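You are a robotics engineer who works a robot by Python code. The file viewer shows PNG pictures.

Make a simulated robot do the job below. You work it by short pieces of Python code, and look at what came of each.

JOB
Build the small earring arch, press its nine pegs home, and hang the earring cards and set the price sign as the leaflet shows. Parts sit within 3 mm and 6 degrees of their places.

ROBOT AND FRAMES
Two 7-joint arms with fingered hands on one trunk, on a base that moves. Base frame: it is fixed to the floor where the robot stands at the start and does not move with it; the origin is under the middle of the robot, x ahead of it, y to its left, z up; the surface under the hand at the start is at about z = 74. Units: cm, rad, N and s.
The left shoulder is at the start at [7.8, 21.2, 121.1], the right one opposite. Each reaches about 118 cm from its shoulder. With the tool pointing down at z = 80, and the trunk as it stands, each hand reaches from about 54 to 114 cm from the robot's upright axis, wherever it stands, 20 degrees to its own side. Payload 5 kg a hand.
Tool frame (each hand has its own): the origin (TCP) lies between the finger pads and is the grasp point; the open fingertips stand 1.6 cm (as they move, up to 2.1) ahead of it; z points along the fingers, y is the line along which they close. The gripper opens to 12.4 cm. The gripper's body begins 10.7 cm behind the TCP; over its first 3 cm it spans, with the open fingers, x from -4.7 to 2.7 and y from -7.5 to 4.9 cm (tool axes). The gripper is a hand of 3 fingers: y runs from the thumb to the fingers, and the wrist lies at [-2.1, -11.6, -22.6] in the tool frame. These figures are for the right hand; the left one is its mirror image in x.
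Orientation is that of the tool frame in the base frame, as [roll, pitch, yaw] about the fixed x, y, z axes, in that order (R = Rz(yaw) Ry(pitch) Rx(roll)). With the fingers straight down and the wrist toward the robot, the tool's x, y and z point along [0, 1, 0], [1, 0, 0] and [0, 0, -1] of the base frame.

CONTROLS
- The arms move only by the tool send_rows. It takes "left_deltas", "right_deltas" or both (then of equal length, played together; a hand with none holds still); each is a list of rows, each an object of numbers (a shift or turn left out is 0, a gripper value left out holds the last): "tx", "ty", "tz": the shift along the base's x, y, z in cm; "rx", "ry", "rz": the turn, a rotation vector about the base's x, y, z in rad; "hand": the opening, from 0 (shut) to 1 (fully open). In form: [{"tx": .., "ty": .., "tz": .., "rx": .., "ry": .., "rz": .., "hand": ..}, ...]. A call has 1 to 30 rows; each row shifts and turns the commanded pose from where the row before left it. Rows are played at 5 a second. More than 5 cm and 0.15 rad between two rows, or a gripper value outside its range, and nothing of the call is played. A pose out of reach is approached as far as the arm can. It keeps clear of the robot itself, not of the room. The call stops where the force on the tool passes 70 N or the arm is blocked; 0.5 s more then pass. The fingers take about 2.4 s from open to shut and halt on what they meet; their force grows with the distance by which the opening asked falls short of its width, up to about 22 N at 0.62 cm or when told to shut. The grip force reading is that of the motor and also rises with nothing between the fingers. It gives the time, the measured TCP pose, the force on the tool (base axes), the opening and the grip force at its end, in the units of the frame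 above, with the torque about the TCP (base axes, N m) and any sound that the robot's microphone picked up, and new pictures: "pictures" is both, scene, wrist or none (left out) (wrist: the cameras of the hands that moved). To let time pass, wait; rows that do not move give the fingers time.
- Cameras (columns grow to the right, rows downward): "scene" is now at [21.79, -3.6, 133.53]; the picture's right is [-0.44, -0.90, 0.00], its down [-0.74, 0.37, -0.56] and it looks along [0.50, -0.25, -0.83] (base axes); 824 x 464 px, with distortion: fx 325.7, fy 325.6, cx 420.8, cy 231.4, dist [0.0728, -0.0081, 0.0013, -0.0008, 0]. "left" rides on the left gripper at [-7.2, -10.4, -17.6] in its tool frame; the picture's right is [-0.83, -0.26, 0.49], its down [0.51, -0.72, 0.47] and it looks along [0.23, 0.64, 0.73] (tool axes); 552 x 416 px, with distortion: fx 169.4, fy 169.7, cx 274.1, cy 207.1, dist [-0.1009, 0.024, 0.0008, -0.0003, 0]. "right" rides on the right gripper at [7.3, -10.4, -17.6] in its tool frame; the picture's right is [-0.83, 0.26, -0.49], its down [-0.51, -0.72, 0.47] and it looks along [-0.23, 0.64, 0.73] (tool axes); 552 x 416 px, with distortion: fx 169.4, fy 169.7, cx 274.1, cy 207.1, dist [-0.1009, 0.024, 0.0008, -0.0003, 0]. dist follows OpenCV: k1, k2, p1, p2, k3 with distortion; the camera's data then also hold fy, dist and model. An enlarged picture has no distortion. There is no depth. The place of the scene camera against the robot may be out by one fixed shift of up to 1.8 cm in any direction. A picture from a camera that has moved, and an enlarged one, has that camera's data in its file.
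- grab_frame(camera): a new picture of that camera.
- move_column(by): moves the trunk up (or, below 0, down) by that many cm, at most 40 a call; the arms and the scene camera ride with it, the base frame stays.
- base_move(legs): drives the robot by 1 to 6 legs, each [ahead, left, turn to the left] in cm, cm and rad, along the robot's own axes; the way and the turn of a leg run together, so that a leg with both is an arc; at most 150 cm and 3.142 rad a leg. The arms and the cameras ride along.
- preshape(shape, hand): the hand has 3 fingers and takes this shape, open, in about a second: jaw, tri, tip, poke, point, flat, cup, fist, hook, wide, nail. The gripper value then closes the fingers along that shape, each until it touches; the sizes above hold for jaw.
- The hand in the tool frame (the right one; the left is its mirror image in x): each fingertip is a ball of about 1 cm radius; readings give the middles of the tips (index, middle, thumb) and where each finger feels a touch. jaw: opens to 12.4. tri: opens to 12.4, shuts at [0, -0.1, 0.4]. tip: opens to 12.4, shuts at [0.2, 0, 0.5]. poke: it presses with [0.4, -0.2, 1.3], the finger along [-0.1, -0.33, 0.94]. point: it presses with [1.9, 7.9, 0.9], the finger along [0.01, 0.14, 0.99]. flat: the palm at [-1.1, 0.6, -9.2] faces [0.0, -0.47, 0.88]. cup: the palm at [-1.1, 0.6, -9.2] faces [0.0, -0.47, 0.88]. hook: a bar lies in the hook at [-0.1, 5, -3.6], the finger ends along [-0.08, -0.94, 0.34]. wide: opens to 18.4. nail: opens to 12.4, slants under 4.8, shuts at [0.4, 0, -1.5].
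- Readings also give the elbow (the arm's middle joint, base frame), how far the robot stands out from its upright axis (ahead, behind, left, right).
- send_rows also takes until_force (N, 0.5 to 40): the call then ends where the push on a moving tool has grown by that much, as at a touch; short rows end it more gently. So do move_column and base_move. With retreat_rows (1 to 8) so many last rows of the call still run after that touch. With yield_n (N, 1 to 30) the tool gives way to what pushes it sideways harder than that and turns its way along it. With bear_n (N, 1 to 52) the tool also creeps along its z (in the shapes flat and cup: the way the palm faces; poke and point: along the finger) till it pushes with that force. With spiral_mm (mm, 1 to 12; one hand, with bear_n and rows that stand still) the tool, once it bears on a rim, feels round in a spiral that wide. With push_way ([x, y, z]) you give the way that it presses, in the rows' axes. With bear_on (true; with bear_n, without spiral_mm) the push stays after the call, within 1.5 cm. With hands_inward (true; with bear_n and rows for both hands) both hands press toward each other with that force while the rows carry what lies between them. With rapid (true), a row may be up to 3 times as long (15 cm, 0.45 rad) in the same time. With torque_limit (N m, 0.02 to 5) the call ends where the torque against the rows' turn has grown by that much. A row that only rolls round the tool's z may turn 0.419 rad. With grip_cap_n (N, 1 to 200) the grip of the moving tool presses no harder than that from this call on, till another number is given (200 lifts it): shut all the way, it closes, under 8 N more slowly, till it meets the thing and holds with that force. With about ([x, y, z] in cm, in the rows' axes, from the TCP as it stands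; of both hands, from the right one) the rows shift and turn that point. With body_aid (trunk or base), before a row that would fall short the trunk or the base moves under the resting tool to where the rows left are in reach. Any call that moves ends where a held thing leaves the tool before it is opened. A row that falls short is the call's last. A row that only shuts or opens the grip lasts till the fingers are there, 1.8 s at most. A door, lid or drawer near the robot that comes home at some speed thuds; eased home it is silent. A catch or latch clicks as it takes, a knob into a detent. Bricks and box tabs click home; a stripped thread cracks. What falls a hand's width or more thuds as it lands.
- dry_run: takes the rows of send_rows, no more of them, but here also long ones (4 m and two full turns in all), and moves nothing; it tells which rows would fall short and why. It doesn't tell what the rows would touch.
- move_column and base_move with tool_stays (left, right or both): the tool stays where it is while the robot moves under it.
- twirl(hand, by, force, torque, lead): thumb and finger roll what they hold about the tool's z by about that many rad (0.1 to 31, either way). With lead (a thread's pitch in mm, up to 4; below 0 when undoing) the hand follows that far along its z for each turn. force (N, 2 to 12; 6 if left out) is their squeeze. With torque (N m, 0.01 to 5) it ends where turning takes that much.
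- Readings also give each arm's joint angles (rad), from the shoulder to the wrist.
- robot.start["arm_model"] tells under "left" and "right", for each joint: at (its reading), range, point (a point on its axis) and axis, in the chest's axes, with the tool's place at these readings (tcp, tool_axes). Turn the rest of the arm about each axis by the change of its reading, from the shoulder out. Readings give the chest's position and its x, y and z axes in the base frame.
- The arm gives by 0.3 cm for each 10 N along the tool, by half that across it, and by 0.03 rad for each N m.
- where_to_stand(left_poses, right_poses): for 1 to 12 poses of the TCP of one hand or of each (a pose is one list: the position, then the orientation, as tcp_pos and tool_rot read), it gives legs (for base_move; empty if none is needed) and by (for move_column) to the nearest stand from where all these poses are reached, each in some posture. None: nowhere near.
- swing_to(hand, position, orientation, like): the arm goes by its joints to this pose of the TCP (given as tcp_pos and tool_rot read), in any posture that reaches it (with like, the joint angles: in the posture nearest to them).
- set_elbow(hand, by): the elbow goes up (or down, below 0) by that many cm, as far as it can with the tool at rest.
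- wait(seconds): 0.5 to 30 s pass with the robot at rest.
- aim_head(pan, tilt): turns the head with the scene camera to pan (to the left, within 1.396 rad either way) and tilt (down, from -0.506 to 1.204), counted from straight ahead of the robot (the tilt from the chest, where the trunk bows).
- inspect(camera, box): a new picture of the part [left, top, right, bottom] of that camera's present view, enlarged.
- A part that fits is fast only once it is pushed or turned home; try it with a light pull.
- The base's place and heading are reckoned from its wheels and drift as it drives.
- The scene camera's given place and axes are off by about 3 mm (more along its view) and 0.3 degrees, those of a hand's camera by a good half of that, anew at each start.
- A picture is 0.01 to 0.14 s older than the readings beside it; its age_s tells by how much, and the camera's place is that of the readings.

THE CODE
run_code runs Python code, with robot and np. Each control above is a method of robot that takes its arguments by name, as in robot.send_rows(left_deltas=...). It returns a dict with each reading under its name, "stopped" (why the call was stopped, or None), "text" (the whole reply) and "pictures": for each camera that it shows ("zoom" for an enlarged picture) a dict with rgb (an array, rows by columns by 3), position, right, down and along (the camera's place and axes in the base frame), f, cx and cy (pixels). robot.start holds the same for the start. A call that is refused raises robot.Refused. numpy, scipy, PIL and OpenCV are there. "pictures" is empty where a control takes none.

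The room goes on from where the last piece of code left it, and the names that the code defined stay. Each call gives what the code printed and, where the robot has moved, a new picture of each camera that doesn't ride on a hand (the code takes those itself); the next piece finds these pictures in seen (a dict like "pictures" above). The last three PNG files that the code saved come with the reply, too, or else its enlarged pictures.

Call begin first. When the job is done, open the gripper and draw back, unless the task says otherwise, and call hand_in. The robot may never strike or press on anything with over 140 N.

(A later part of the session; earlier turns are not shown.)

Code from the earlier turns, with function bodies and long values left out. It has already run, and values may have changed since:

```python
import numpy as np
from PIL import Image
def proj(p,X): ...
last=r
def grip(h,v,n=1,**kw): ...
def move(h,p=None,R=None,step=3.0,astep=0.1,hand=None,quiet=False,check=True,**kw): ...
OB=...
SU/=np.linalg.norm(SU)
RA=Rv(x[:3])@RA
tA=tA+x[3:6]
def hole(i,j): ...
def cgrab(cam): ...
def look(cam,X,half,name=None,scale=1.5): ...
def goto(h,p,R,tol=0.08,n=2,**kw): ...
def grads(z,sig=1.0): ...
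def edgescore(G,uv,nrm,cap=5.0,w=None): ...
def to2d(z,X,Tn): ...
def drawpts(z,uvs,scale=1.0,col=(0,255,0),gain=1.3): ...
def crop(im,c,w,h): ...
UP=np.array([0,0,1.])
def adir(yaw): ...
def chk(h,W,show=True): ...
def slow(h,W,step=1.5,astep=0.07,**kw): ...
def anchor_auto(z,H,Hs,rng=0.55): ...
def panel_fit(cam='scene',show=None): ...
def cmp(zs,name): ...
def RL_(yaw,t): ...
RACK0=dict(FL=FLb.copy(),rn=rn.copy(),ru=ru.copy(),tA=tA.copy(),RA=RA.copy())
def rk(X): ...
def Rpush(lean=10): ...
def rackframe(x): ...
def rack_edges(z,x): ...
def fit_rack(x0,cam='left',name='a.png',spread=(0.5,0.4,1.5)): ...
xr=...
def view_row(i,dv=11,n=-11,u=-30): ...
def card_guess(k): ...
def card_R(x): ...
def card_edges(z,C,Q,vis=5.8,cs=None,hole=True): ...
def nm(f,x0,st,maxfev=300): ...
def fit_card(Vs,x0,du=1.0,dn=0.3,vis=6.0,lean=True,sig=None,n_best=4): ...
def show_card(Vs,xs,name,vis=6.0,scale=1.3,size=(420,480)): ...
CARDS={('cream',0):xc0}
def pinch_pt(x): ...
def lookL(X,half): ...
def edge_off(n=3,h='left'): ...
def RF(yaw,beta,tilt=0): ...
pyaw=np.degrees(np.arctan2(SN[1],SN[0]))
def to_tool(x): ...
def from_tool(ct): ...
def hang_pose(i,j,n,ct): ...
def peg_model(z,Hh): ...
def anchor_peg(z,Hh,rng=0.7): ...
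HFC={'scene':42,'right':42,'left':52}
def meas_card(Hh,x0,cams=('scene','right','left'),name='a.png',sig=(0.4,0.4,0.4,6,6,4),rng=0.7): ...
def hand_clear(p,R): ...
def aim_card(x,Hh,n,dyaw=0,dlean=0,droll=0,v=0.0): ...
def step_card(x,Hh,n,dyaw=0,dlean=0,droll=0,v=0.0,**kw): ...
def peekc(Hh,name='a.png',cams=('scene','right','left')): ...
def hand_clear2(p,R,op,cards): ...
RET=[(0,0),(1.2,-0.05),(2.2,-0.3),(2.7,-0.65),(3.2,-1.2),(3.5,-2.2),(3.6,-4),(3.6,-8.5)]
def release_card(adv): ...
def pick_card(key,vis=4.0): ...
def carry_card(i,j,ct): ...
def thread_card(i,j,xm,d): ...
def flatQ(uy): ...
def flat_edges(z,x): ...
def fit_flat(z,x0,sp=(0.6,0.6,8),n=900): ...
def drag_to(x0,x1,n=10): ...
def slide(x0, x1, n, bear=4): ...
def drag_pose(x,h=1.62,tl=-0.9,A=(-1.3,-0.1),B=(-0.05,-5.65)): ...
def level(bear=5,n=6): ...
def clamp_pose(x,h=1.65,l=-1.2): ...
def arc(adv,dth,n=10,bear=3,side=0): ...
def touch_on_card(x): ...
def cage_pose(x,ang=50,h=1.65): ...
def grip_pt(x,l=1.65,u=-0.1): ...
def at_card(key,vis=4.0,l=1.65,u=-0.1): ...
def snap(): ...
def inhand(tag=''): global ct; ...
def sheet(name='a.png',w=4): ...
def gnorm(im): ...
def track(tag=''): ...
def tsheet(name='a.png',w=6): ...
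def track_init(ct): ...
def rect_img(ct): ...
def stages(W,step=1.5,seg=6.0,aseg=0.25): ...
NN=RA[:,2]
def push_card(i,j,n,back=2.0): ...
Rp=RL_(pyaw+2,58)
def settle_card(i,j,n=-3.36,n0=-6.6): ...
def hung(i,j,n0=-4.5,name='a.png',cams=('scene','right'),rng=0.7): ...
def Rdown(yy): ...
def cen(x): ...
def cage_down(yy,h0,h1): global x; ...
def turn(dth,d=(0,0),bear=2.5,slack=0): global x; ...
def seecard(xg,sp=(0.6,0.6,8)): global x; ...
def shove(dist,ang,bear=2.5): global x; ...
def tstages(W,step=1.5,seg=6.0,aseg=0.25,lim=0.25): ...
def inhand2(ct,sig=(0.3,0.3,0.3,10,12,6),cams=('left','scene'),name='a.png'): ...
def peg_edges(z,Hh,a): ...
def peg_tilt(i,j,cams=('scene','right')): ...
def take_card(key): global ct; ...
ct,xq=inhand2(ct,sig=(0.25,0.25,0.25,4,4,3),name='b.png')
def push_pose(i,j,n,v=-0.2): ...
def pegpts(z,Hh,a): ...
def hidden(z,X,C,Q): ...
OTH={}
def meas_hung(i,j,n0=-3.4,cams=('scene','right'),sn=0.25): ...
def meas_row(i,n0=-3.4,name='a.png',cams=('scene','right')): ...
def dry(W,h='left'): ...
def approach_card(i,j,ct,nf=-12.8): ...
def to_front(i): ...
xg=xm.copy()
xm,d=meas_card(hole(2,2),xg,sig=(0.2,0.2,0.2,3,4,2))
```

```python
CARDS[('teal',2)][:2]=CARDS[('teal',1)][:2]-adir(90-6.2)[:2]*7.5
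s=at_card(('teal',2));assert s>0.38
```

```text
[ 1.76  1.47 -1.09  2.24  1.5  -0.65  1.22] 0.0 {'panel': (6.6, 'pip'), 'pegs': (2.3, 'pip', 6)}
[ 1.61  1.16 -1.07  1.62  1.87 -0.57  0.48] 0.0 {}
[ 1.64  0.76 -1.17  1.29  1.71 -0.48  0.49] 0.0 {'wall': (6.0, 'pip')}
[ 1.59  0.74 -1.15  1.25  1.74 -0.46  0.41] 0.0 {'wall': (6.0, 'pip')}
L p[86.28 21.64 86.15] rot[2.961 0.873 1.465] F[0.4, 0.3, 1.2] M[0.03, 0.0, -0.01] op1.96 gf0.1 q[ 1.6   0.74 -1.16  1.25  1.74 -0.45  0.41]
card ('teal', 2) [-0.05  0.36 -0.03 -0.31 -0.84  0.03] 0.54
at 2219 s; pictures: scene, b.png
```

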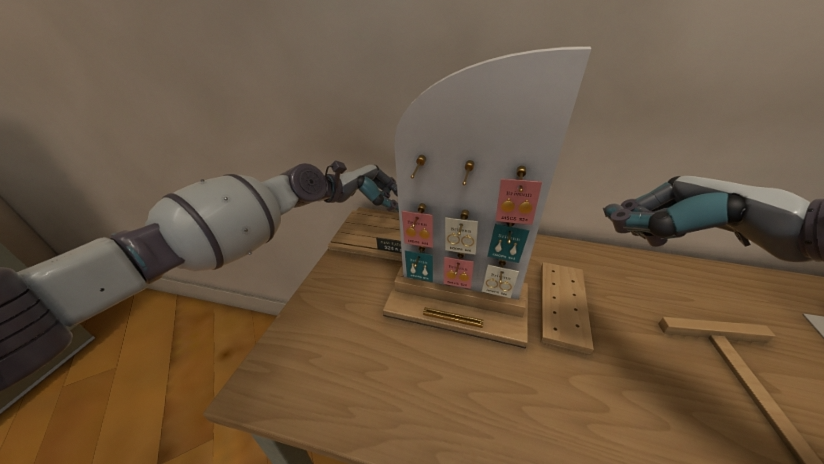

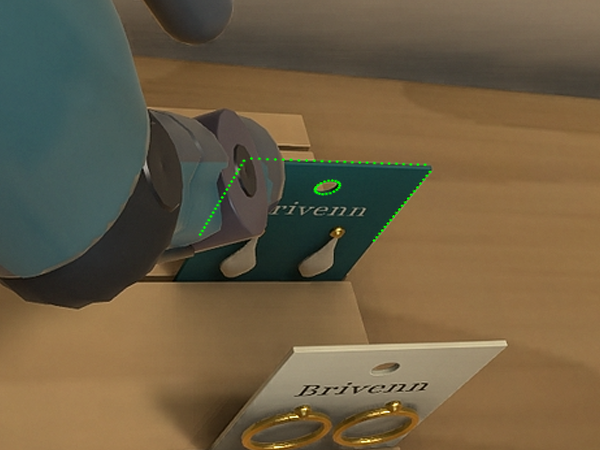

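```python
take_card(('teal',2));to_front(2);print(last['left_fingertips']);xm,d=approach_card(2,1,ct)
```

```text
L p[86.55 18.25 83.01] rot[2.974 0.873 1.478] F[-0.1, -0.7, -0.2] M[-0.01, 0.0, 0.0] op0.0 gf5.8 q[ 1.59  0.68 -1.19  1.22  1.71 -0.41  0.44] left_touch:[[-0.19, 0.03, 0.46], None, [-0.17, -0.1, 0.43]]
[[-0.35, 0.78, 0.54], [1.31, -0.34, -7.01], [-0.08, -0.9, 0.42]]
 2229.2 pinch on card [ 1.56 -0.3  -0.07] rel rot [-8.5 -3.6 -0.4] score 0.54 [-0.35, 0.78, 0.54] [-0.08, -0.9, 0.42] touch 
[[-0.35, 0.78, 0.54], [1.31, -0.34, -7.01], [-0.08, -0.9, 0.42]]
scene [-0.03  0.35  0.22] 0.48; right [-0.01  0.28  0.37] 0.4; left [0.23 0.2  0.35] 0.58; 
hole u,v,n [ 0.2  -0.07 -8.34] yaw 2.2 lean -5.7 roll 0.5 score 0.54
scene [-0.03  0.18  0.11] 0.43; right [-0.08  0.29  0.61] 0.41; left [0.13 0.31 0.44] 0.58; 
hole u,v,n [ 0.01 -0.33 -7.41] yaw -0.0 lean -6.1 roll 0.8 score 0.45
{'panel': (np.float64(1.4), 'mid'), 'peg': (np.float64(0.0), 'idx', 7)} [[-0.35, 0.78, 0.54], [1.31, -0.34, -7.01], [-0.08, -0.9, 0.42]]
at 2247 s; pictures: scene, c.png, a.png
```

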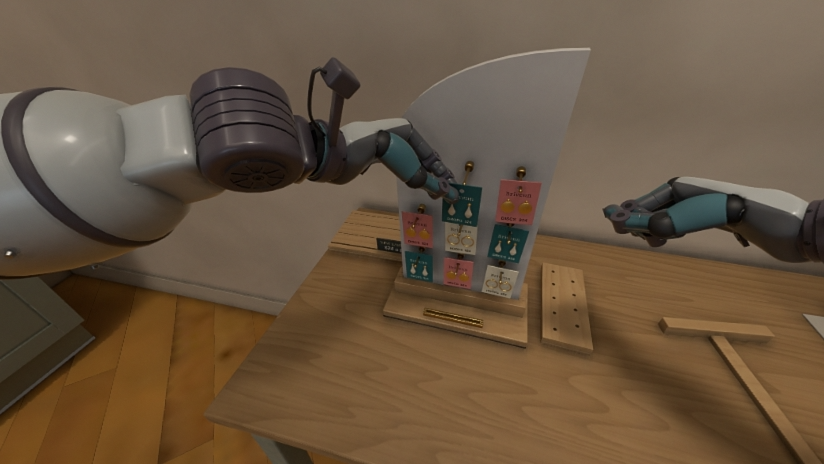

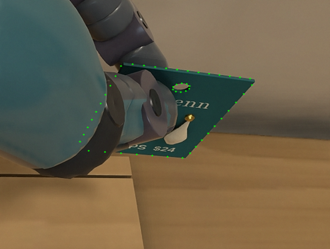

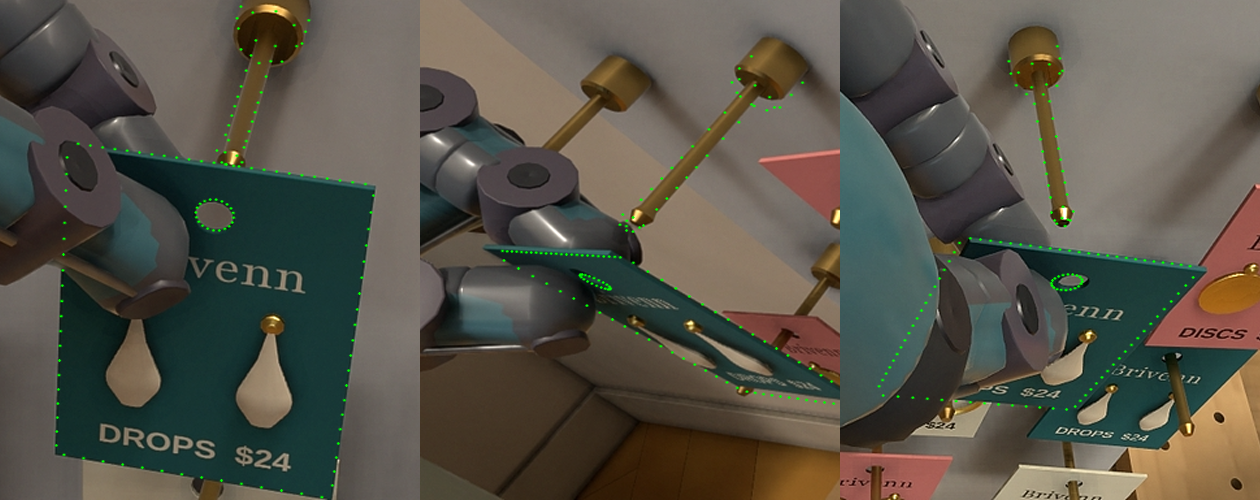

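```python
_ap=anchor_peg;FIX={}
def anchor_peg(z,Hh,rng=0.7):
    zz,e,s=_ap(z,Hh,rng)
    for c,ef in FIX.items():
        if np.linalg.norm(z['position']-cgrab(c)['position'])<1.5:
            sg=np.sign((zz['position']-z['position'])@e);zz=dict(z);zz['position']=z['position']+sg*(RA@ef);return zz,RA@ef,-1
    return zz,e,s
FIX.update(scene=np.array([-0.03,0.35,0.22]),right=np.array([-0.01,0.28,0.37]))
xm,d=meas_card(hole(2,1),xm,sig=(0.25,0.25,0.25,3,3,2));FIX.clear();print(hand_clear(*aim_card(xm,hole(2,1),-4.8)))
```

```text
scene [-0.03  0.35  0.22] -1; right [-0.01  0.28  0.37] -1; left [0.13 0.31 0.44] 0.59; 
hole u,v,n [ 0.01  0.04 -7.7 ] yaw 0.0 lean -6.7 roll 0.6 score 0.52
{'panel': (np.float64(1.11), 'mid'), 'peg': (np.float64(0.11), 'idx', 7)}
at 2247 s; pictures: a.png
```

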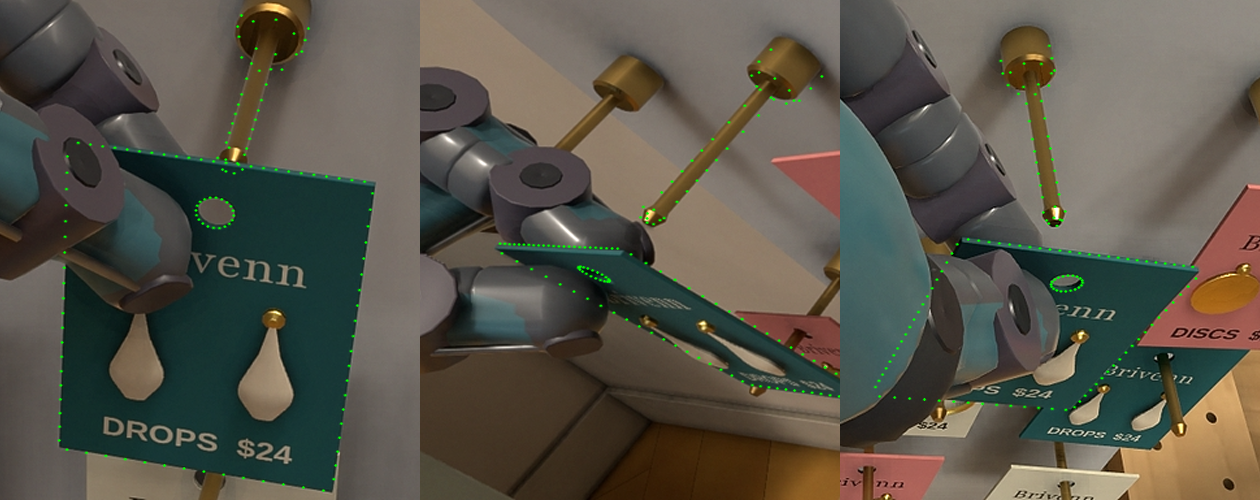

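```python
thread_card(2,1,xm,d)
```

```text
L p[ 58.31   7.62 108.81] rot[3.069 0.868 1.567] F[0.2, -0.4, 1.0] M[0.03, 0.01, 0.02] op0.0 gf6.1 q[ 1.8   0.98 -1.16  2.22  0.96 -0.88  1.71] left_touch:[[-0.16, 0.12, 0.52], None, [-0.16, -0.01, 0.5]]
at 2250 s; pictures: scene, a.png
```

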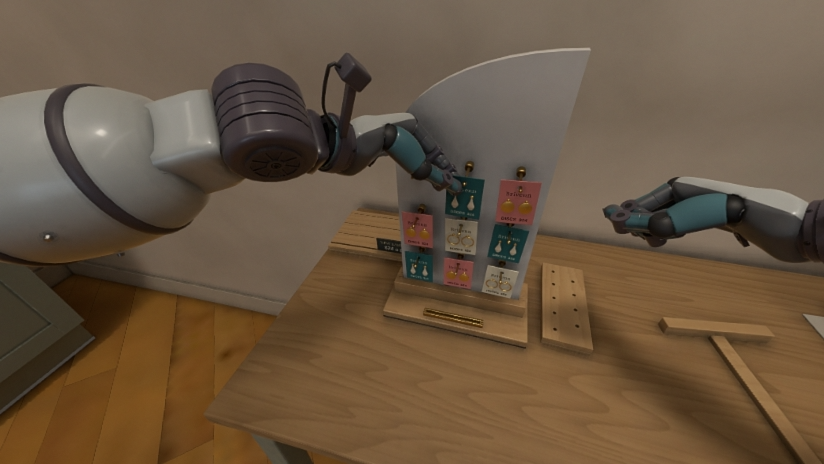

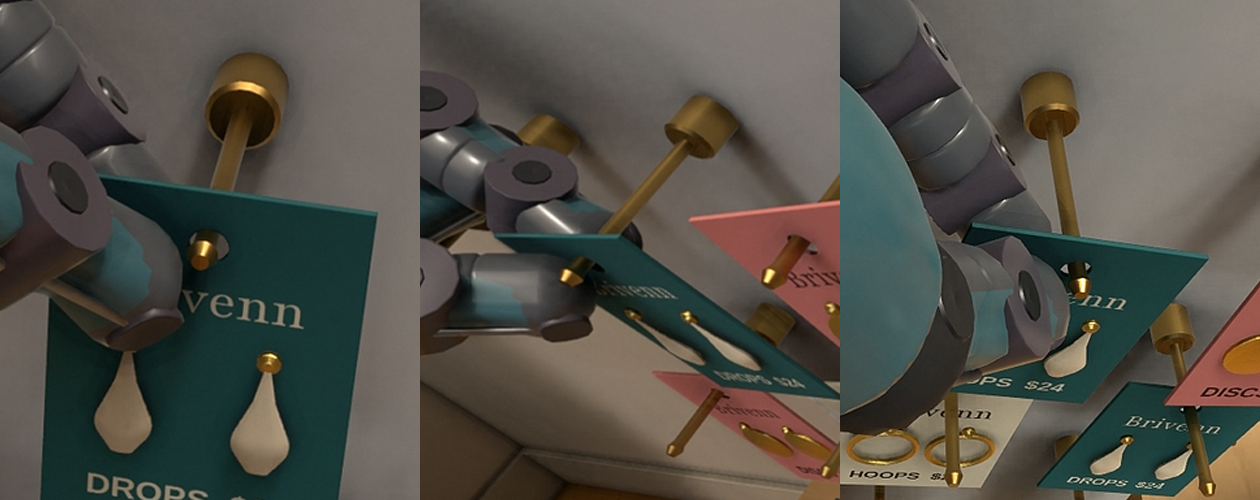

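```python
release_card(0.45); xh=hung(2,1,-4.8,rng=0.5)
CARDS[('cream',2)][:2]=CARDS[('cream',1)][:2]-adir(90-6.2)[:2]*7.6
s=at_card(('cream',2));assert s>0.38
```

```text
op 0.96 [None, [1.68, 4.5, -4.25], None]
L p[ 51.51  11.6  110.69] rot[3.066 0.868 1.565] F[0.3, 0.0, -0.6] M[-0.01, -0.01, 0.01] op0.98 gf0.0 q[ 1.81  1.14 -1.13  2.39  1.01 -0.88  1.75]
scene [-0.03  0.41  0.25] 0.42; right [0.02 0.26 0.24] 0.27; 
hole u,v,n [-0.04  0.   -5.12] yaw -2.5 lean -2.1 roll -0.0 score 0.52
[ 1.78  1.47 -1.12  2.24  1.49 -0.64  1.23] 0.0 {'panel': (6.3, 'pip'), 'pegs': (3.9, 'pip', 6)}
[ 1.63  1.16 -1.1   1.62  1.88 -0.56  0.47] 0.0 {}
[ 1.63  0.86 -1.23  1.46  1.62 -0.42  0.64] 0.0 {'wall': (10.9, 'pip'), 'panel': (10.9, 'cam')}
[ 1.59  0.84 -1.22  1.42  1.65 -0.38  0.57] 0.0 {'wall': (10.9, 'pip'), 'panel': (10.9, 'cam')}
L p[81.08 21.88 85.99] rot[2.973 0.875 1.474] F[-0.1, -0.3, -0.5] M[0.02, 0.02, 0.0] op1.86 gf0.0 q[ 1.61  0.86 -1.26  1.43  1.66 -0.37  0.58]
card ('cream', 2) [-0.08  0.25  0.04 -1.02 -1.78 -0.35] 0.52
at 2265 s; pictures: scene, a.png, b.png
```

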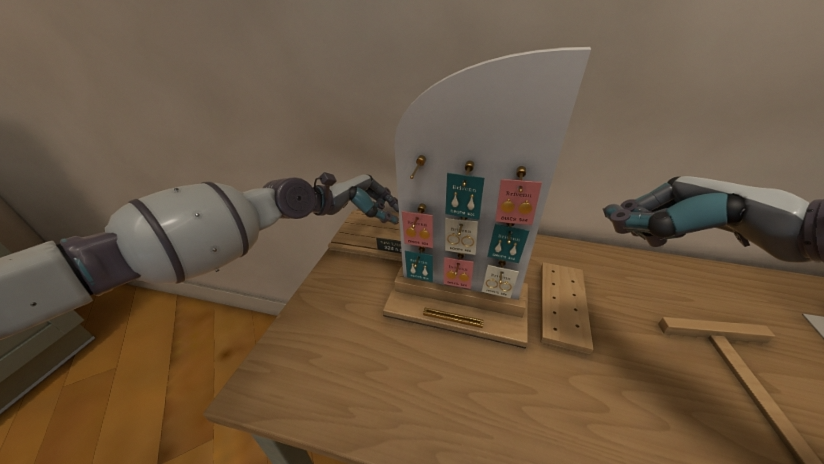

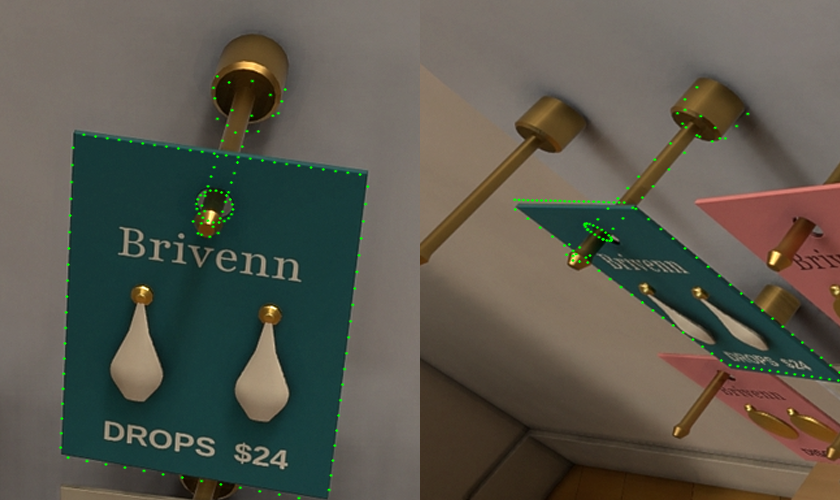

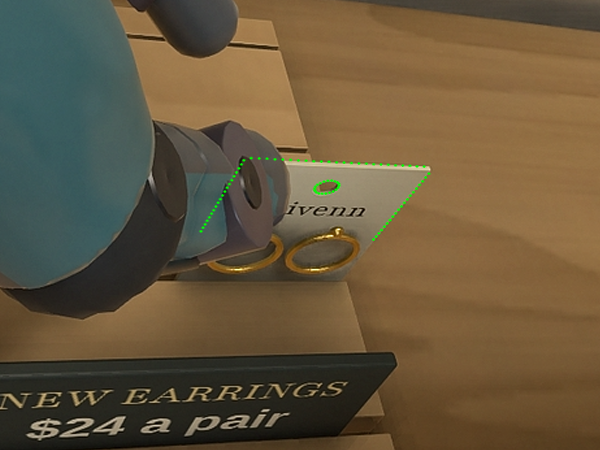

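```python
def approach_card(i,j,ct,nf=-12.8):
    stages([hang_pose(i,0,nf,ct)]+([hang_pose(i,j,nf,ct)] if j else []))
    p,R=hang_pose(i,j,-8.6,ct);goto('left',p-UP*0.3,R,step=1.0,until_force=2.5)
    Hh=hole(i,j);FIX.clear();E={c:RA.T@_ap(look(c,Hh-NN*6,HFC[c]+8),Hh,0.7)[1] for c in ('scene','right')};print({k:v.round(2) for k,v in E.items()})
    xm,d=meas_card(Hh,from_tool(ct))
    ct=step_card(xm,Hh,-7.9,float(np.clip(pyaw-xm[3],-4,4)),float(np.clip(-6.5-xm[4],-3,3)),0)
    FIX.update(E);xm,d=meas_card(Hh,from_tool(ct),sig=(0.2,0.2,0.2,2,3,2));FIX.clear();print(hand_clear(*aim_card(xm,Hh,-4.8)),last['left_fingertips'])
    return xm,d
take_card(('cream',2));to_front(2);print(last['left_fingertips']);xm,d=approach_card(2,0,ct)
```

```text
L p[81.77 18.62 82.98] rot[2.968 0.872 1.477] F[0.2, -0.4, 0.1] M[0.01, 0.02, 0.0] op0.0 gf6.4 q[ 1.61  0.8  -1.3   1.4   1.57 -0.32  0.66] left_touch:[[-0.12, -0.07, 0.54], None, [-0.25, -0.16, 0.52]]
[[-0.49, 0.74, 0.6], [1.29, -0.35, -7.17], [-0.06, -1.01, 0.38]]
 2276.0 pinch on card [ 1.6   0.06 -0.02] rel rot [-9.3 -4.   0.8] score 0.52 [-0.49, 0.74, 0.6] [-0.06, -1.01, 0.38] touch 
[[-0.49, 0.74, 0.6], [1.29, -0.35, -7.17], [-0.16, -0.92, 0.33]]
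{'scene': array([-0.16,  0.33,  0.25]), 'right': array([-0.05,  0.21,  0.45])}
scene [-0.15  0.32  0.24] 0.54; right [-0.05  0.21  0.46] 0.44; left [0.22 0.25 0.41] 0.52; 
hole u,v,n [-0.01  0.09 -8.38] yaw 2.5 lean -8.1 roll 2.2 score 0.53
scene [-0.16  0.33  0.25] -1; right [-0.05  0.21  0.45] -1; left [0.1  0.28 0.42] 0.52; 
hole u,v,n [ 0.03  0.14 -7.99] yaw -0.3 lean -6.6 roll 1.7 score 0.54
{'panel': (np.float64(1.89), 'idx'), 'peg': (np.float64(0.12), 'idx', 6)} [[-0.43, 0.67, 0.46], [1.29, -0.35, -7.17], [-0.03, -1.0, 0.36]]
at 2292 s; pictures: scene, c.png, a.png
```

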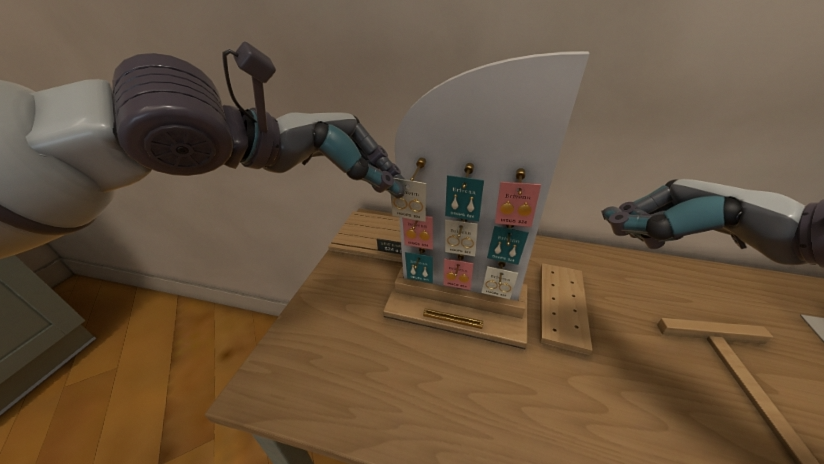

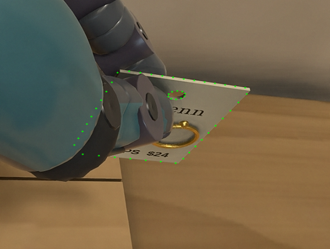

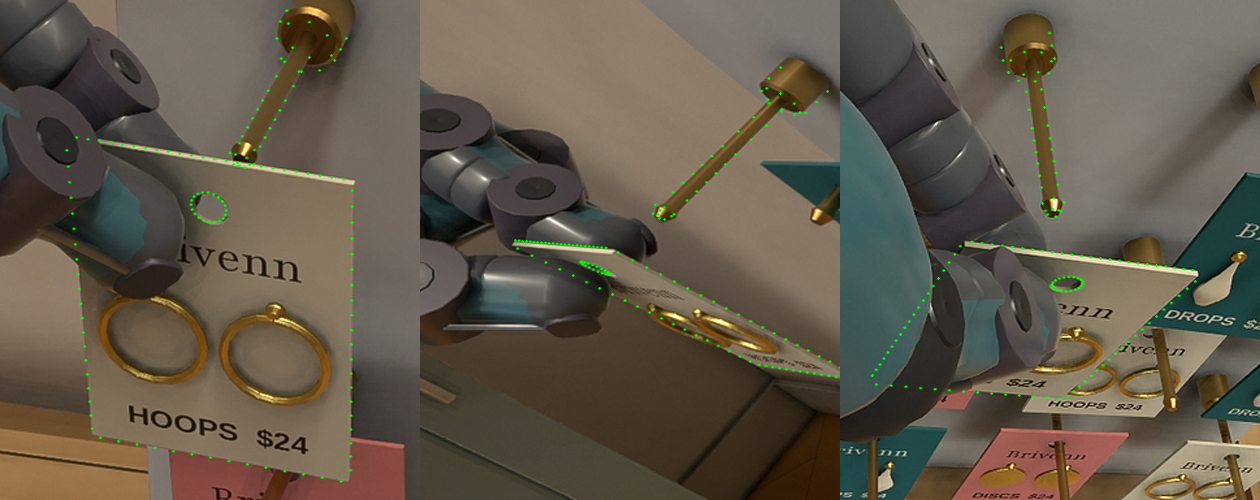

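```python
d[1]=0.08;thread_card(2,0,xm,d)
```

```text
L p[ 59.65  15.69 109.02] rot[3.134 0.864 1.605] F[0.8, -0.3, 0.4] M[0.02, 0.03, -0.01] op0.0 gf5.4 q[ 1.8   1.12 -1.16  2.15  1.2  -0.78  1.48] left_touch:[[-0.22, -0.11, 0.53], None, [-0.2, -0.16, 0.39]]
at 2295 s; pictures: scene, a.png
```

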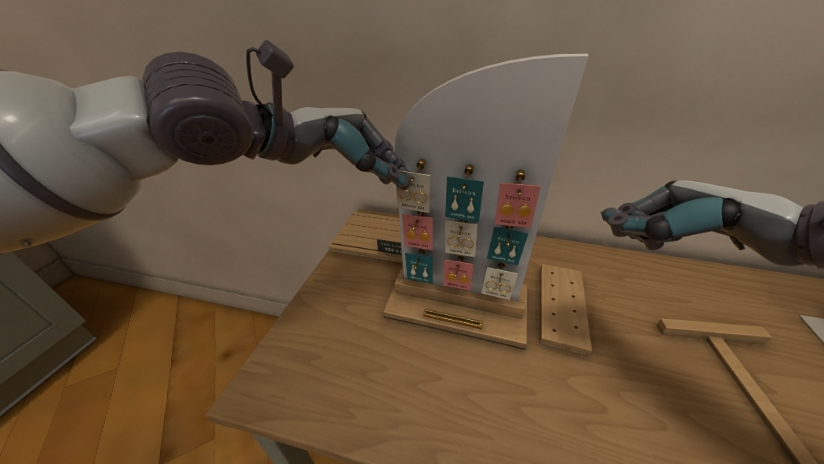

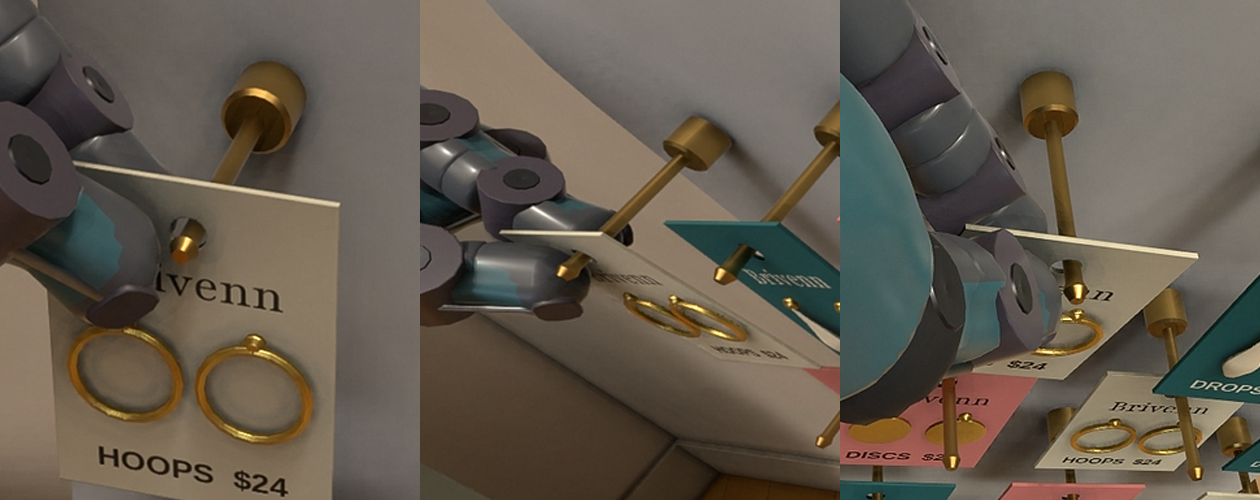

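```python
release_card(0.5); xh=hung(2,0,-4.7,rng=0.5,name='b.png')
grip('left',0.14,2);slow('left',[push_pose(2,0,-10.5),push_pose(2,0,-9)],2.0,0.1);print(last['left_opening'],last['left_fingertips'])
```

```text
op 1.0 None
L p[ 52.74  19.42 111.25] rot[3.134 0.863 1.608] F[-0.1, 0.5, 1.0] M[0.01, 0.01, 0.03] op1.0 gf0.0 q[ 1.78  1.29 -1.09  2.3   1.28 -0.77  1.48]
scene [-0.14  0.32  0.24] 0.41; right [-0.03  0.22  0.37] 0.33; 
hole u,v,n [ 0.02  0.01 -4.85] yaw 0.1 lean -2.0 roll -1.7 score 0.56
L p[ 54.07  14.09 109.45] rot[-3.136 -1.013 -0.105] F[0.3, 1.4, 0.4] M[-0.01, 0.01, -0.01] op1.48 gf0.0 q[ 2.03  1.13 -1.37  2.41  0.96 -0.72 -0.44]
1.48 [[-0.19, 1.74, 0.59], [1.36, -0.38, -5.66], [-0.04, -1.87, 0.42]]
at 2310 s; pictures: scene, b.png
```

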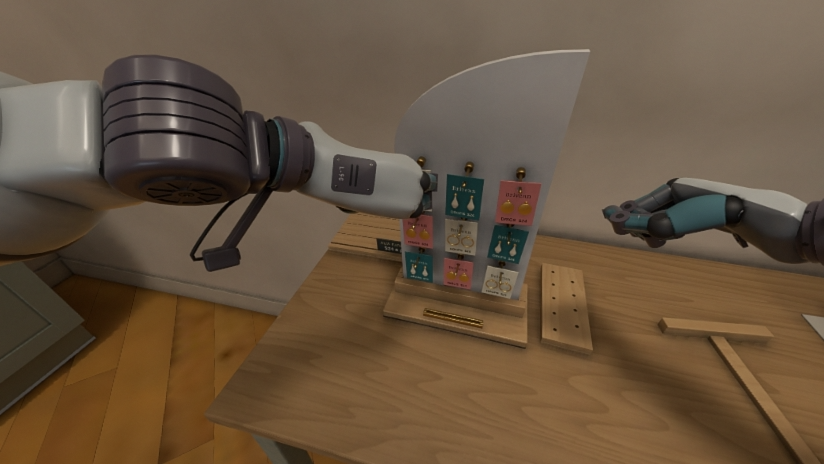

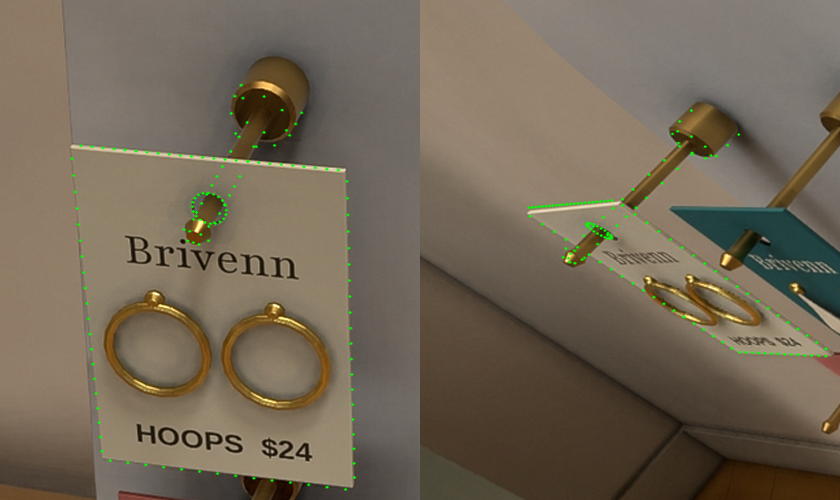

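```python
for j in (0,1,2): settle_card(2,j,-3.7,-7.0)
OTH.update({(2,j):-3.6 for j in range(3)})
slow('left',[push_pose(2,2,-9.5),push_pose(2,0,-9.5,0),(push_pose(2,0,-9.5,0)[0]+SU*9,Rp)],2.5,0.1)
HFC['scene']=50;Y2=meas_row(2,-3.6)
```

```text
pushed, err [-0.1   0.07 -0.11] [0.5, 0.1, -0.6] None None
L p[ 53.01   6.38 109.58] rot[ 3.132 -1.019 -0.099] F[-0.6, 0.3, 0.4] M[0.0, -0.02, -0.05] op1.48 gf0.1 q[ 1.98  0.93 -1.32  2.42  0.81 -0.88 -0.28]
pushed, err [-0.11 -0.1  -0.06] [-0.2, -0.5, -0.5] None None
L p[ 51.92  -1.48 109.32] rot[-3.135 -1.008 -0.111] F[0.6, -0.4, 0.6] M[0.03, -0.01, 0.07] op1.48 gf0.0 q[ 1.99  0.71 -1.32  2.38  0.72 -1.04 -0.18]
pushed, err [ 0.01  0.05 -0.01] [0.5, 1.1, 0.3] None None
L p[ 54.84  23.16 109.95] rot[-3.142 -1.011 -0.105] F[0.2, -0.6, -0.9] M[-0.01, -0.03, -0.01] op1.49 gf0.0 q[ 1.96  1.33 -1.29  2.36  1.28 -0.6  -0.81]
(2, 0) n -3.56 yaw 0.2 lean -1.8 roll -1.4 | peg left 2.1 up -2.0 [-0.03  0.15 -0.16  0.32] score 0.5
(2, 1) n -3.52 yaw -0.1 lean -2.0 roll 1.3 | peg left -1.3 up -2.3 [-0.04  0.12 -0.05  0.25] score 0.5
(2, 2) n -3.48 yaw 0.3 lean -1.6 roll -1.9 | peg left 0.7 up -2.5 [ 0.01  0.13 -0.07  0.31] score 0.51
at 2340 s; pictures: scene, a.png
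```

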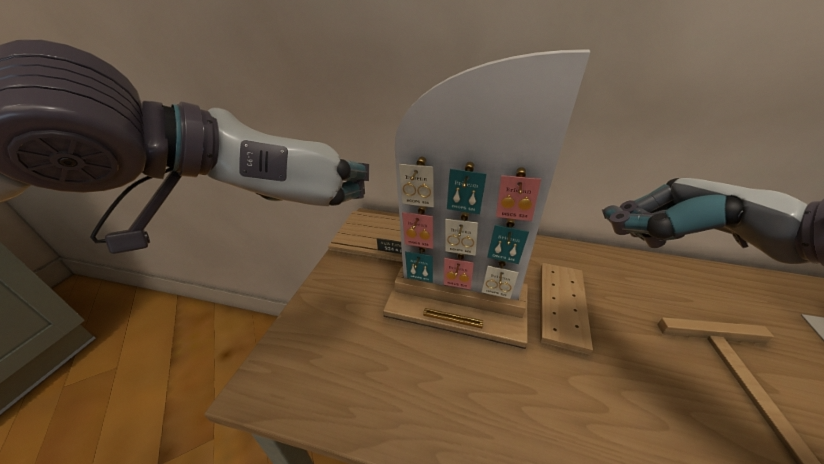

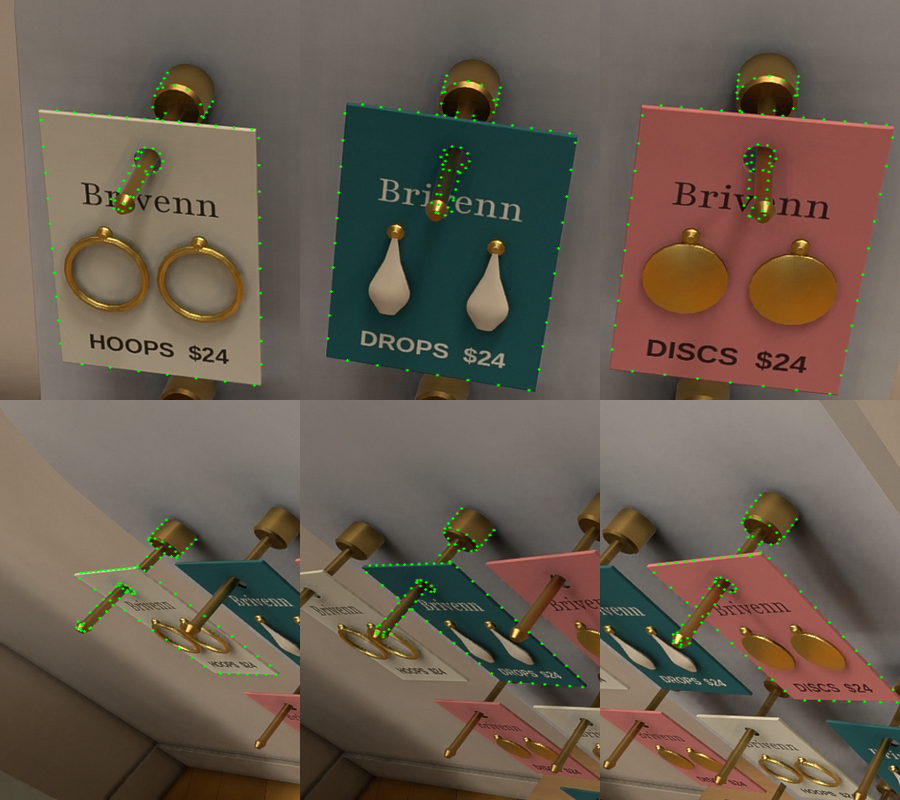

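```python
print(RACK0,xr); print({k:[np.round(a,1) for a in v] for k,v in OB.items()})
ry=-6.3
S0=np.array([77.0,20.5,79.8])
Rs=RL_(ry,35)
W=[(tA+RA@[24,24,-12],Rs),(np.array([72,33,92.]),Rs),(S0+UP*6+np.array([0,2,0]),Rs),(S0-UP*1.4,Rs)];chk('left',W)
```

```text
{'FL': array([76.386, 14.761, 74.   ]), 'rn': array([ 0.994, -0.113,  0.   ]), 'ru': array([0.113, 0.994, 0.   ]), 'tA': array([64.11 ,  5.049, 76.378]), 'RA': array([[ 0.136, -0.014,  0.991],
       [ 0.991,  0.003, -0.136],
       [-0.001,  1.   ,  0.015]])} [25.049 -0.461  0.262]
{'leaf': [array([  50.1, -104.5,   74.3]), array([ 5.1, 41.6,  0. ]), array([14.3, -2. , 26.6])], 'wall': [array([  75.9, -165.6,    0. ]), array([ 37.3, 297.7,   0. ]), array([  0.,   0., 250.])], 'table': [array([ 19.5, -91.5,  74. ]), array([ 16.3, 139.2,   0. ]), array([63.2, -7.3,  0. ])], 'panel': [array([63. , -7.4, 76.4]), array([ 3.4, 24.8, -0. ]), array([-0.7,  0.2, 48. ])]}
[ 1.91  1.34 -1.34  2.15  1.78 -0.8  -1.15] 0.0 {'pegs': (6.8, 'pip', 6)}
[ 1.83  1.07 -1.35  1.66  1.9  -0.81 -1.49] 0.0 {'panel': (7.4, 'pip'), 'pegs': (9.8, 'pip', 3)}
[ 1.81  0.85 -1.41  1.53  1.77 -0.71 -1.39] 0.0 {'panel': (2.3, 'knuck'), 'pegs': (6.6, 'knuck', 0)}
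[ 1.73  0.8  -1.44  1.48  1.75 -0.62 -1.43] 0.0 {'table': (5.5, 'pip'), 'panel': (1.6, 'knuck'), 'pegs': (5.0, 'knuck', 0)}
at 2340 s; pictures: none, as the robot has not moved
```

```python
Rs=RL_(ry,32)
W=[(tA+RA@[25,24,-12],Rs),(np.array([72,35,92.]),Rs),(S0+UP*5+np.array([0.5,4,0]),Rs)];chk('left',W)
slow('left',W[:1],3,0.1);grip('left',1.0,4);print(last['left_fingertips'],last['left_opening']);slow('left',W[1:],2.5,0.1,until_force=4)
zl=look('left',S0-UP*2,110,'a.png',1.8);zs=look('scene',S0-UP*2,50,'b.png',1.2)
```

```text
[ 1.92  1.33 -1.33  2.11  1.83 -0.86 -1.17] 0.0 {'pegs': (6.9, 'pip', 6)}
[ 1.84  1.07 -1.34  1.61  1.94 -0.88 -1.51] 0.0 {'panel': (8.9, 'pip'), 'pegs': (11.0, 'pip', 3)}
[ 1.8   0.85 -1.4   1.47  1.84 -0.77 -1.45] 0.0 {'panel': (4.2, 'knuck'), 'pegs': (8.4, 'knuck', 0)}
L p[55.32 31.46 99.96] rot[ 3.139 -0.562 -0.113] F[-0.3, -0.6, -0.9] M[0.01, -0.01, 0.0] op1.49 gf0.1 q[ 1.96  1.34 -1.37  2.11  1.84 -0.84 -1.18]
[[-0.04, 7.13, 0.33], [1.36, -0.38, -5.66], [-0.01, -7.24, 0.23]] 11.2
L p[77.46 24.52 84.84] rot[ 3.141 -0.561 -0.104] F[0.5, 0.7, 0.3] M[0.01, -0.02, -0.02] op11.2 gf0.0 q[ 1.84  0.86 -1.45  1.48  1.86 -0.74 -1.44]
at 2362 s; pictures: scene, a.png, b.png
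```

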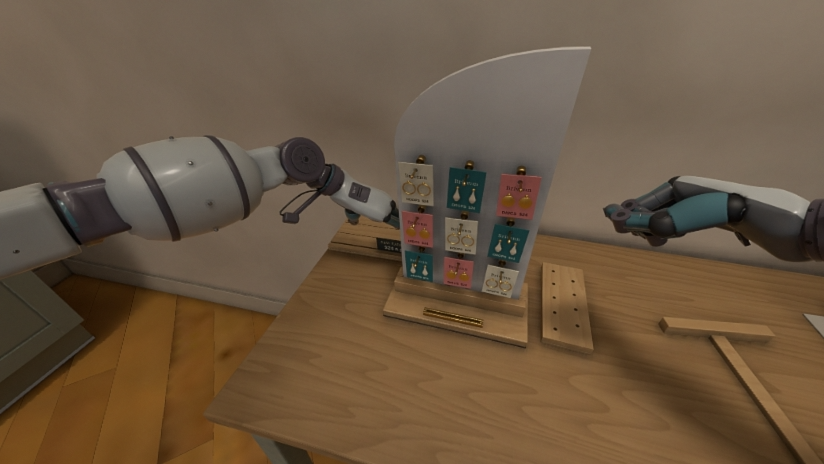

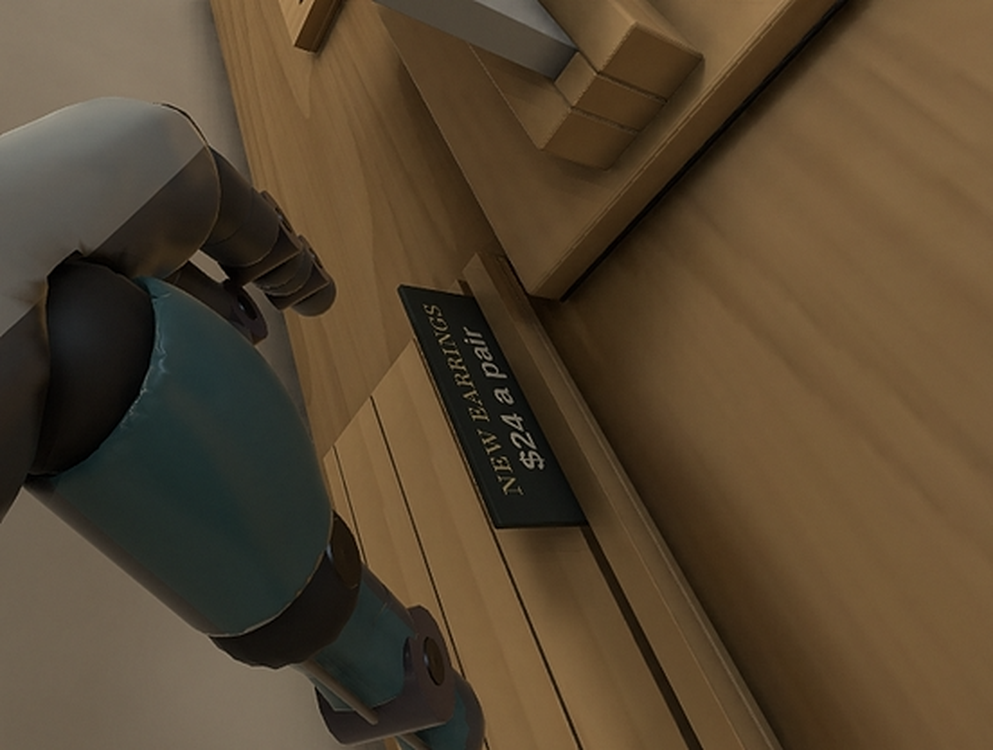

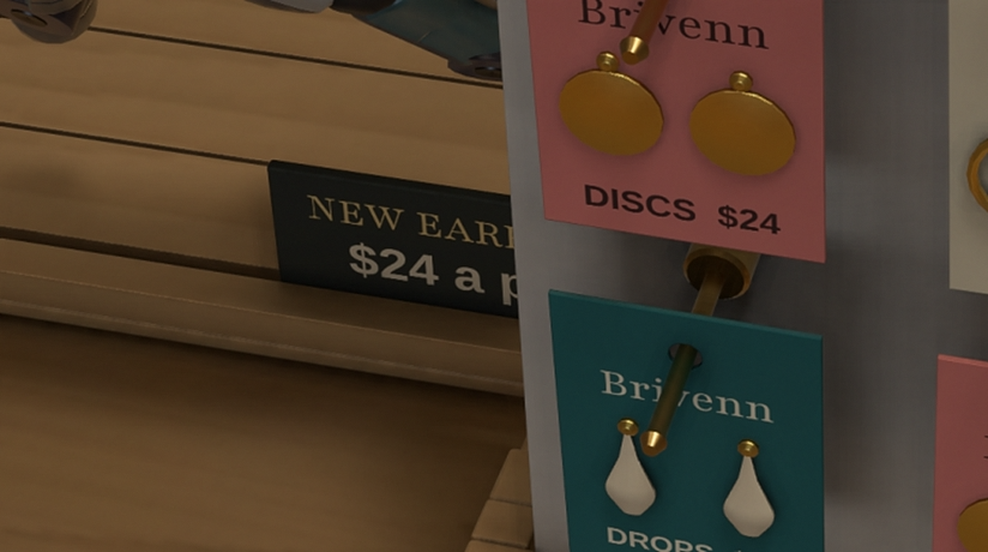

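```python
V1=look('left',S0-UP*2,62)
r=move('left',S0+UP*7+np.array([3.0,-0.5,0]),Rs,step=1.5,until_force=3);V2=look('left',S0-UP*2,62);V3=look('scene',S0-UP*2+adir(ry+90)*3,36)
def sign_edges(z,C,Q,w,t,vis,full=False):
    v=Q.T@(z['position']-C);X=[];Tn=[];a=w/2;b=t/2
    def seg(p,q,k):
        p=np.array(p,float);q=np.array(q,float);X.append(p+np.linspace(0.03,0.97,k)[:,None]*(q-p));Tn.append(np.tile((q-p)/np.linalg.norm(q-p),(k,1)))
    fr=-b if v[2]<0 else b
    seg([-a,0,-fr],[a,0,-fr],36)
    for s in (-1,1):
        seen_=v[0]*s>a;seg([s*a,0,-fr if seen_ else fr],[s*a,-vis,-fr if seen_ else fr],18)
        if not seen_: seg([s*a,0,-b],[s*a,0,b],2)
    if full: seg([-a,-vis,fr],[a,-vis,fr],30)
    return to2d(z,np.vstack(X)@Q.T+C,np.vstack(Tn)@Q.T)
def fit_sign(Vs,y0,sg,vis=3.9,full=False,n=1500):
    G=[(grads(v,1.0),grads(v,3.0)) for v in Vs];y0=np.array(y0,float);sg=np.array(sg,float)
    f=lambda y,k=0:-np.mean([edgescore(g[k],*sign_edges(v,y[:3],card_R(y),y[6],y[7],vis if len(y)<9 else y[8],full),cap=4.0 if k==0 else 2.0) for v,g in zip(Vs,G)])+0.003*(((y-y0)/sg)**2).sum()
    rg=np.random.default_rng(0);c=[y0+rg.normal(0,1,len(y0))*sg for _ in range(n)];c.sort(key=lambda y:f(y,1));st=np.minimum(sg/2,[.1,.1,.1,1,1,1,.1,.05,.1][:len(y0)])
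    b=min((nm(f,nm(lambda y:f(y,1),y,st,500).x,st/2,700) for y in c[:5]),key=lambda s:s.fun);print('sign',b.x.round(2),round(-b.fun,2));return b.x
def show_sign(Vs,y,name='a.png',vis=3.9,full=False,scale=1.2,size=(520,520)):
    Image.fromarray(np.hstack([crop(drawpts(v,[sign_edges(v,y[:3],card_R(y),y[6],y[7],vis if len(y)<9 else y[8],full)[0]],scale),proj(v,[y[:3]-UP*2])[0]*scale,*size) for v in Vs])).save(name)
ys=fit_sign([V1,V2,V3],np.r_[S0,ry,-2,0,11.1,0.35],[0.4,0.6,0.3,1,4,0.5,0.25,0.08]);show_sign([V1,V2,V3],ys)
```

```text
L p[80.09 19.93 86.92] rot[ 3.139 -0.555 -0.107] F[-0.4, 0.5, 0.5] M[0.02, -0.02, 0.0] op11.2 gf0.1 q[ 1.89  0.76 -1.46  1.42  1.85 -0.76 -1.4 ]
sign [77.88 21.02 79.47 -5.97  0.22  0.28 11.05  0.32] 0.57
Traceback (most recent call last):
  File "code307", line 21, in <module>
    ys=fit_sign([V1,V2,V3],np.r_[S0,ry,-2,0,11.1,0.35],[0.4,0.6,0.3,1,4,0.5,0.25,0.08]);show_sign([V1,V2,V3],ys)
                                                                                        ~~~~~~~~~^^^^^^^^^^^^^^^
  File "code307", line 20, in show_sign
    Image.fromarray(np.hstack([crop(drawpts(v,[sign_edges(v,y[:3],card_R(y),y[6],y[7],vis if len(y)<9 else y[8],full)[0]],scale),proj(v,[y[:3]-UP*2])[0]*scale,*size) for v in Vs])).save(name)
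                    ~~~~~~~~~^^^^^^^^^^^^^^^^^^^^^^^^^^^^^^^^^^^^^^^^^^^^^^^^^^^^^^^^^^^^^^^^^^^^^^^^^^^^^^^^^^^^^^^^^^^^^^^^^^^^^^^^^^^^^^^^^^^^^^^^^^^^^^^^^^^^^^^^^^^^^^^^^^^^^^
ValueError: all the input array dimensions except for the concatenation axis must match exactly, but along dimension 0, the array at index 0 has size 20 and the array at index 2 has size 520
at 2368 s; pictures: scene, 3159_zoom.png, 3163_zoom.png, 3165_zoom.png
```

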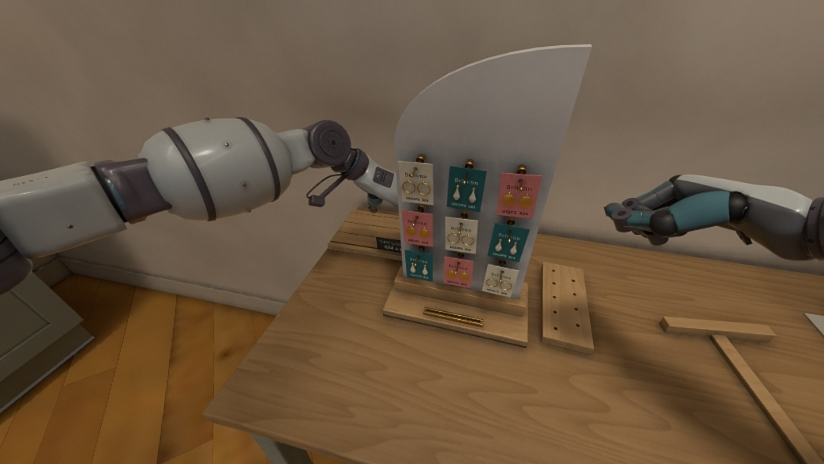

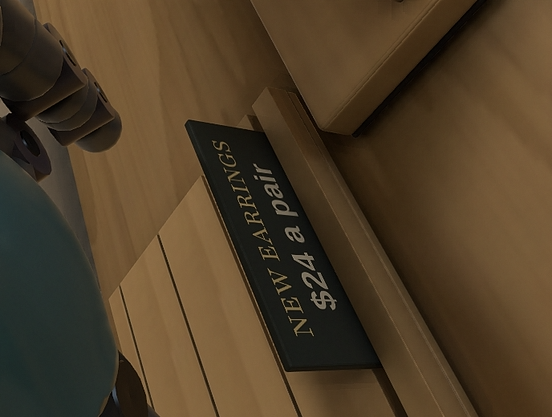

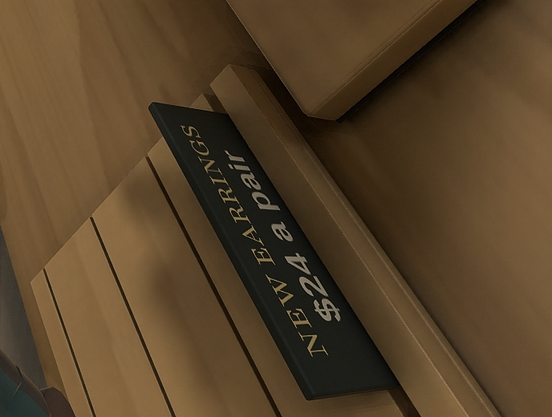

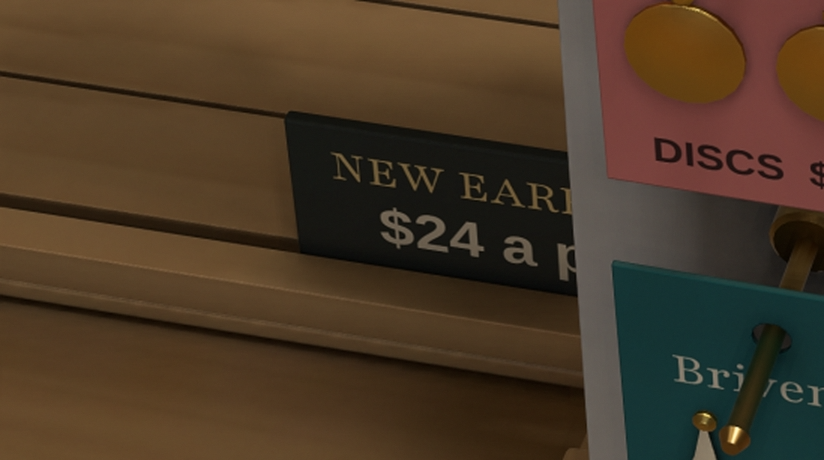

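```python
def show_sign(Vs,y,name='a.png',vis=3.9,full=False,scale=1.3,size=(500,520)):
    Image.fromarray(np.hstack([crop(drawpts(v,[sign_edges(v,y[:3],card_R(y),y[6],y[7],vis if len(y)<9 else y[8],full)[0]],scale),proj(v,[y[:3]-UP*2])[0]*scale,*size) for v in Vs])).save(name)
show_sign([V1,V2,V3],ys)
print(RA.T@(ys[:3]-tA))
```

```text
[17.685  2.948 11.519]
at 2368 s; pictures: a.png
```

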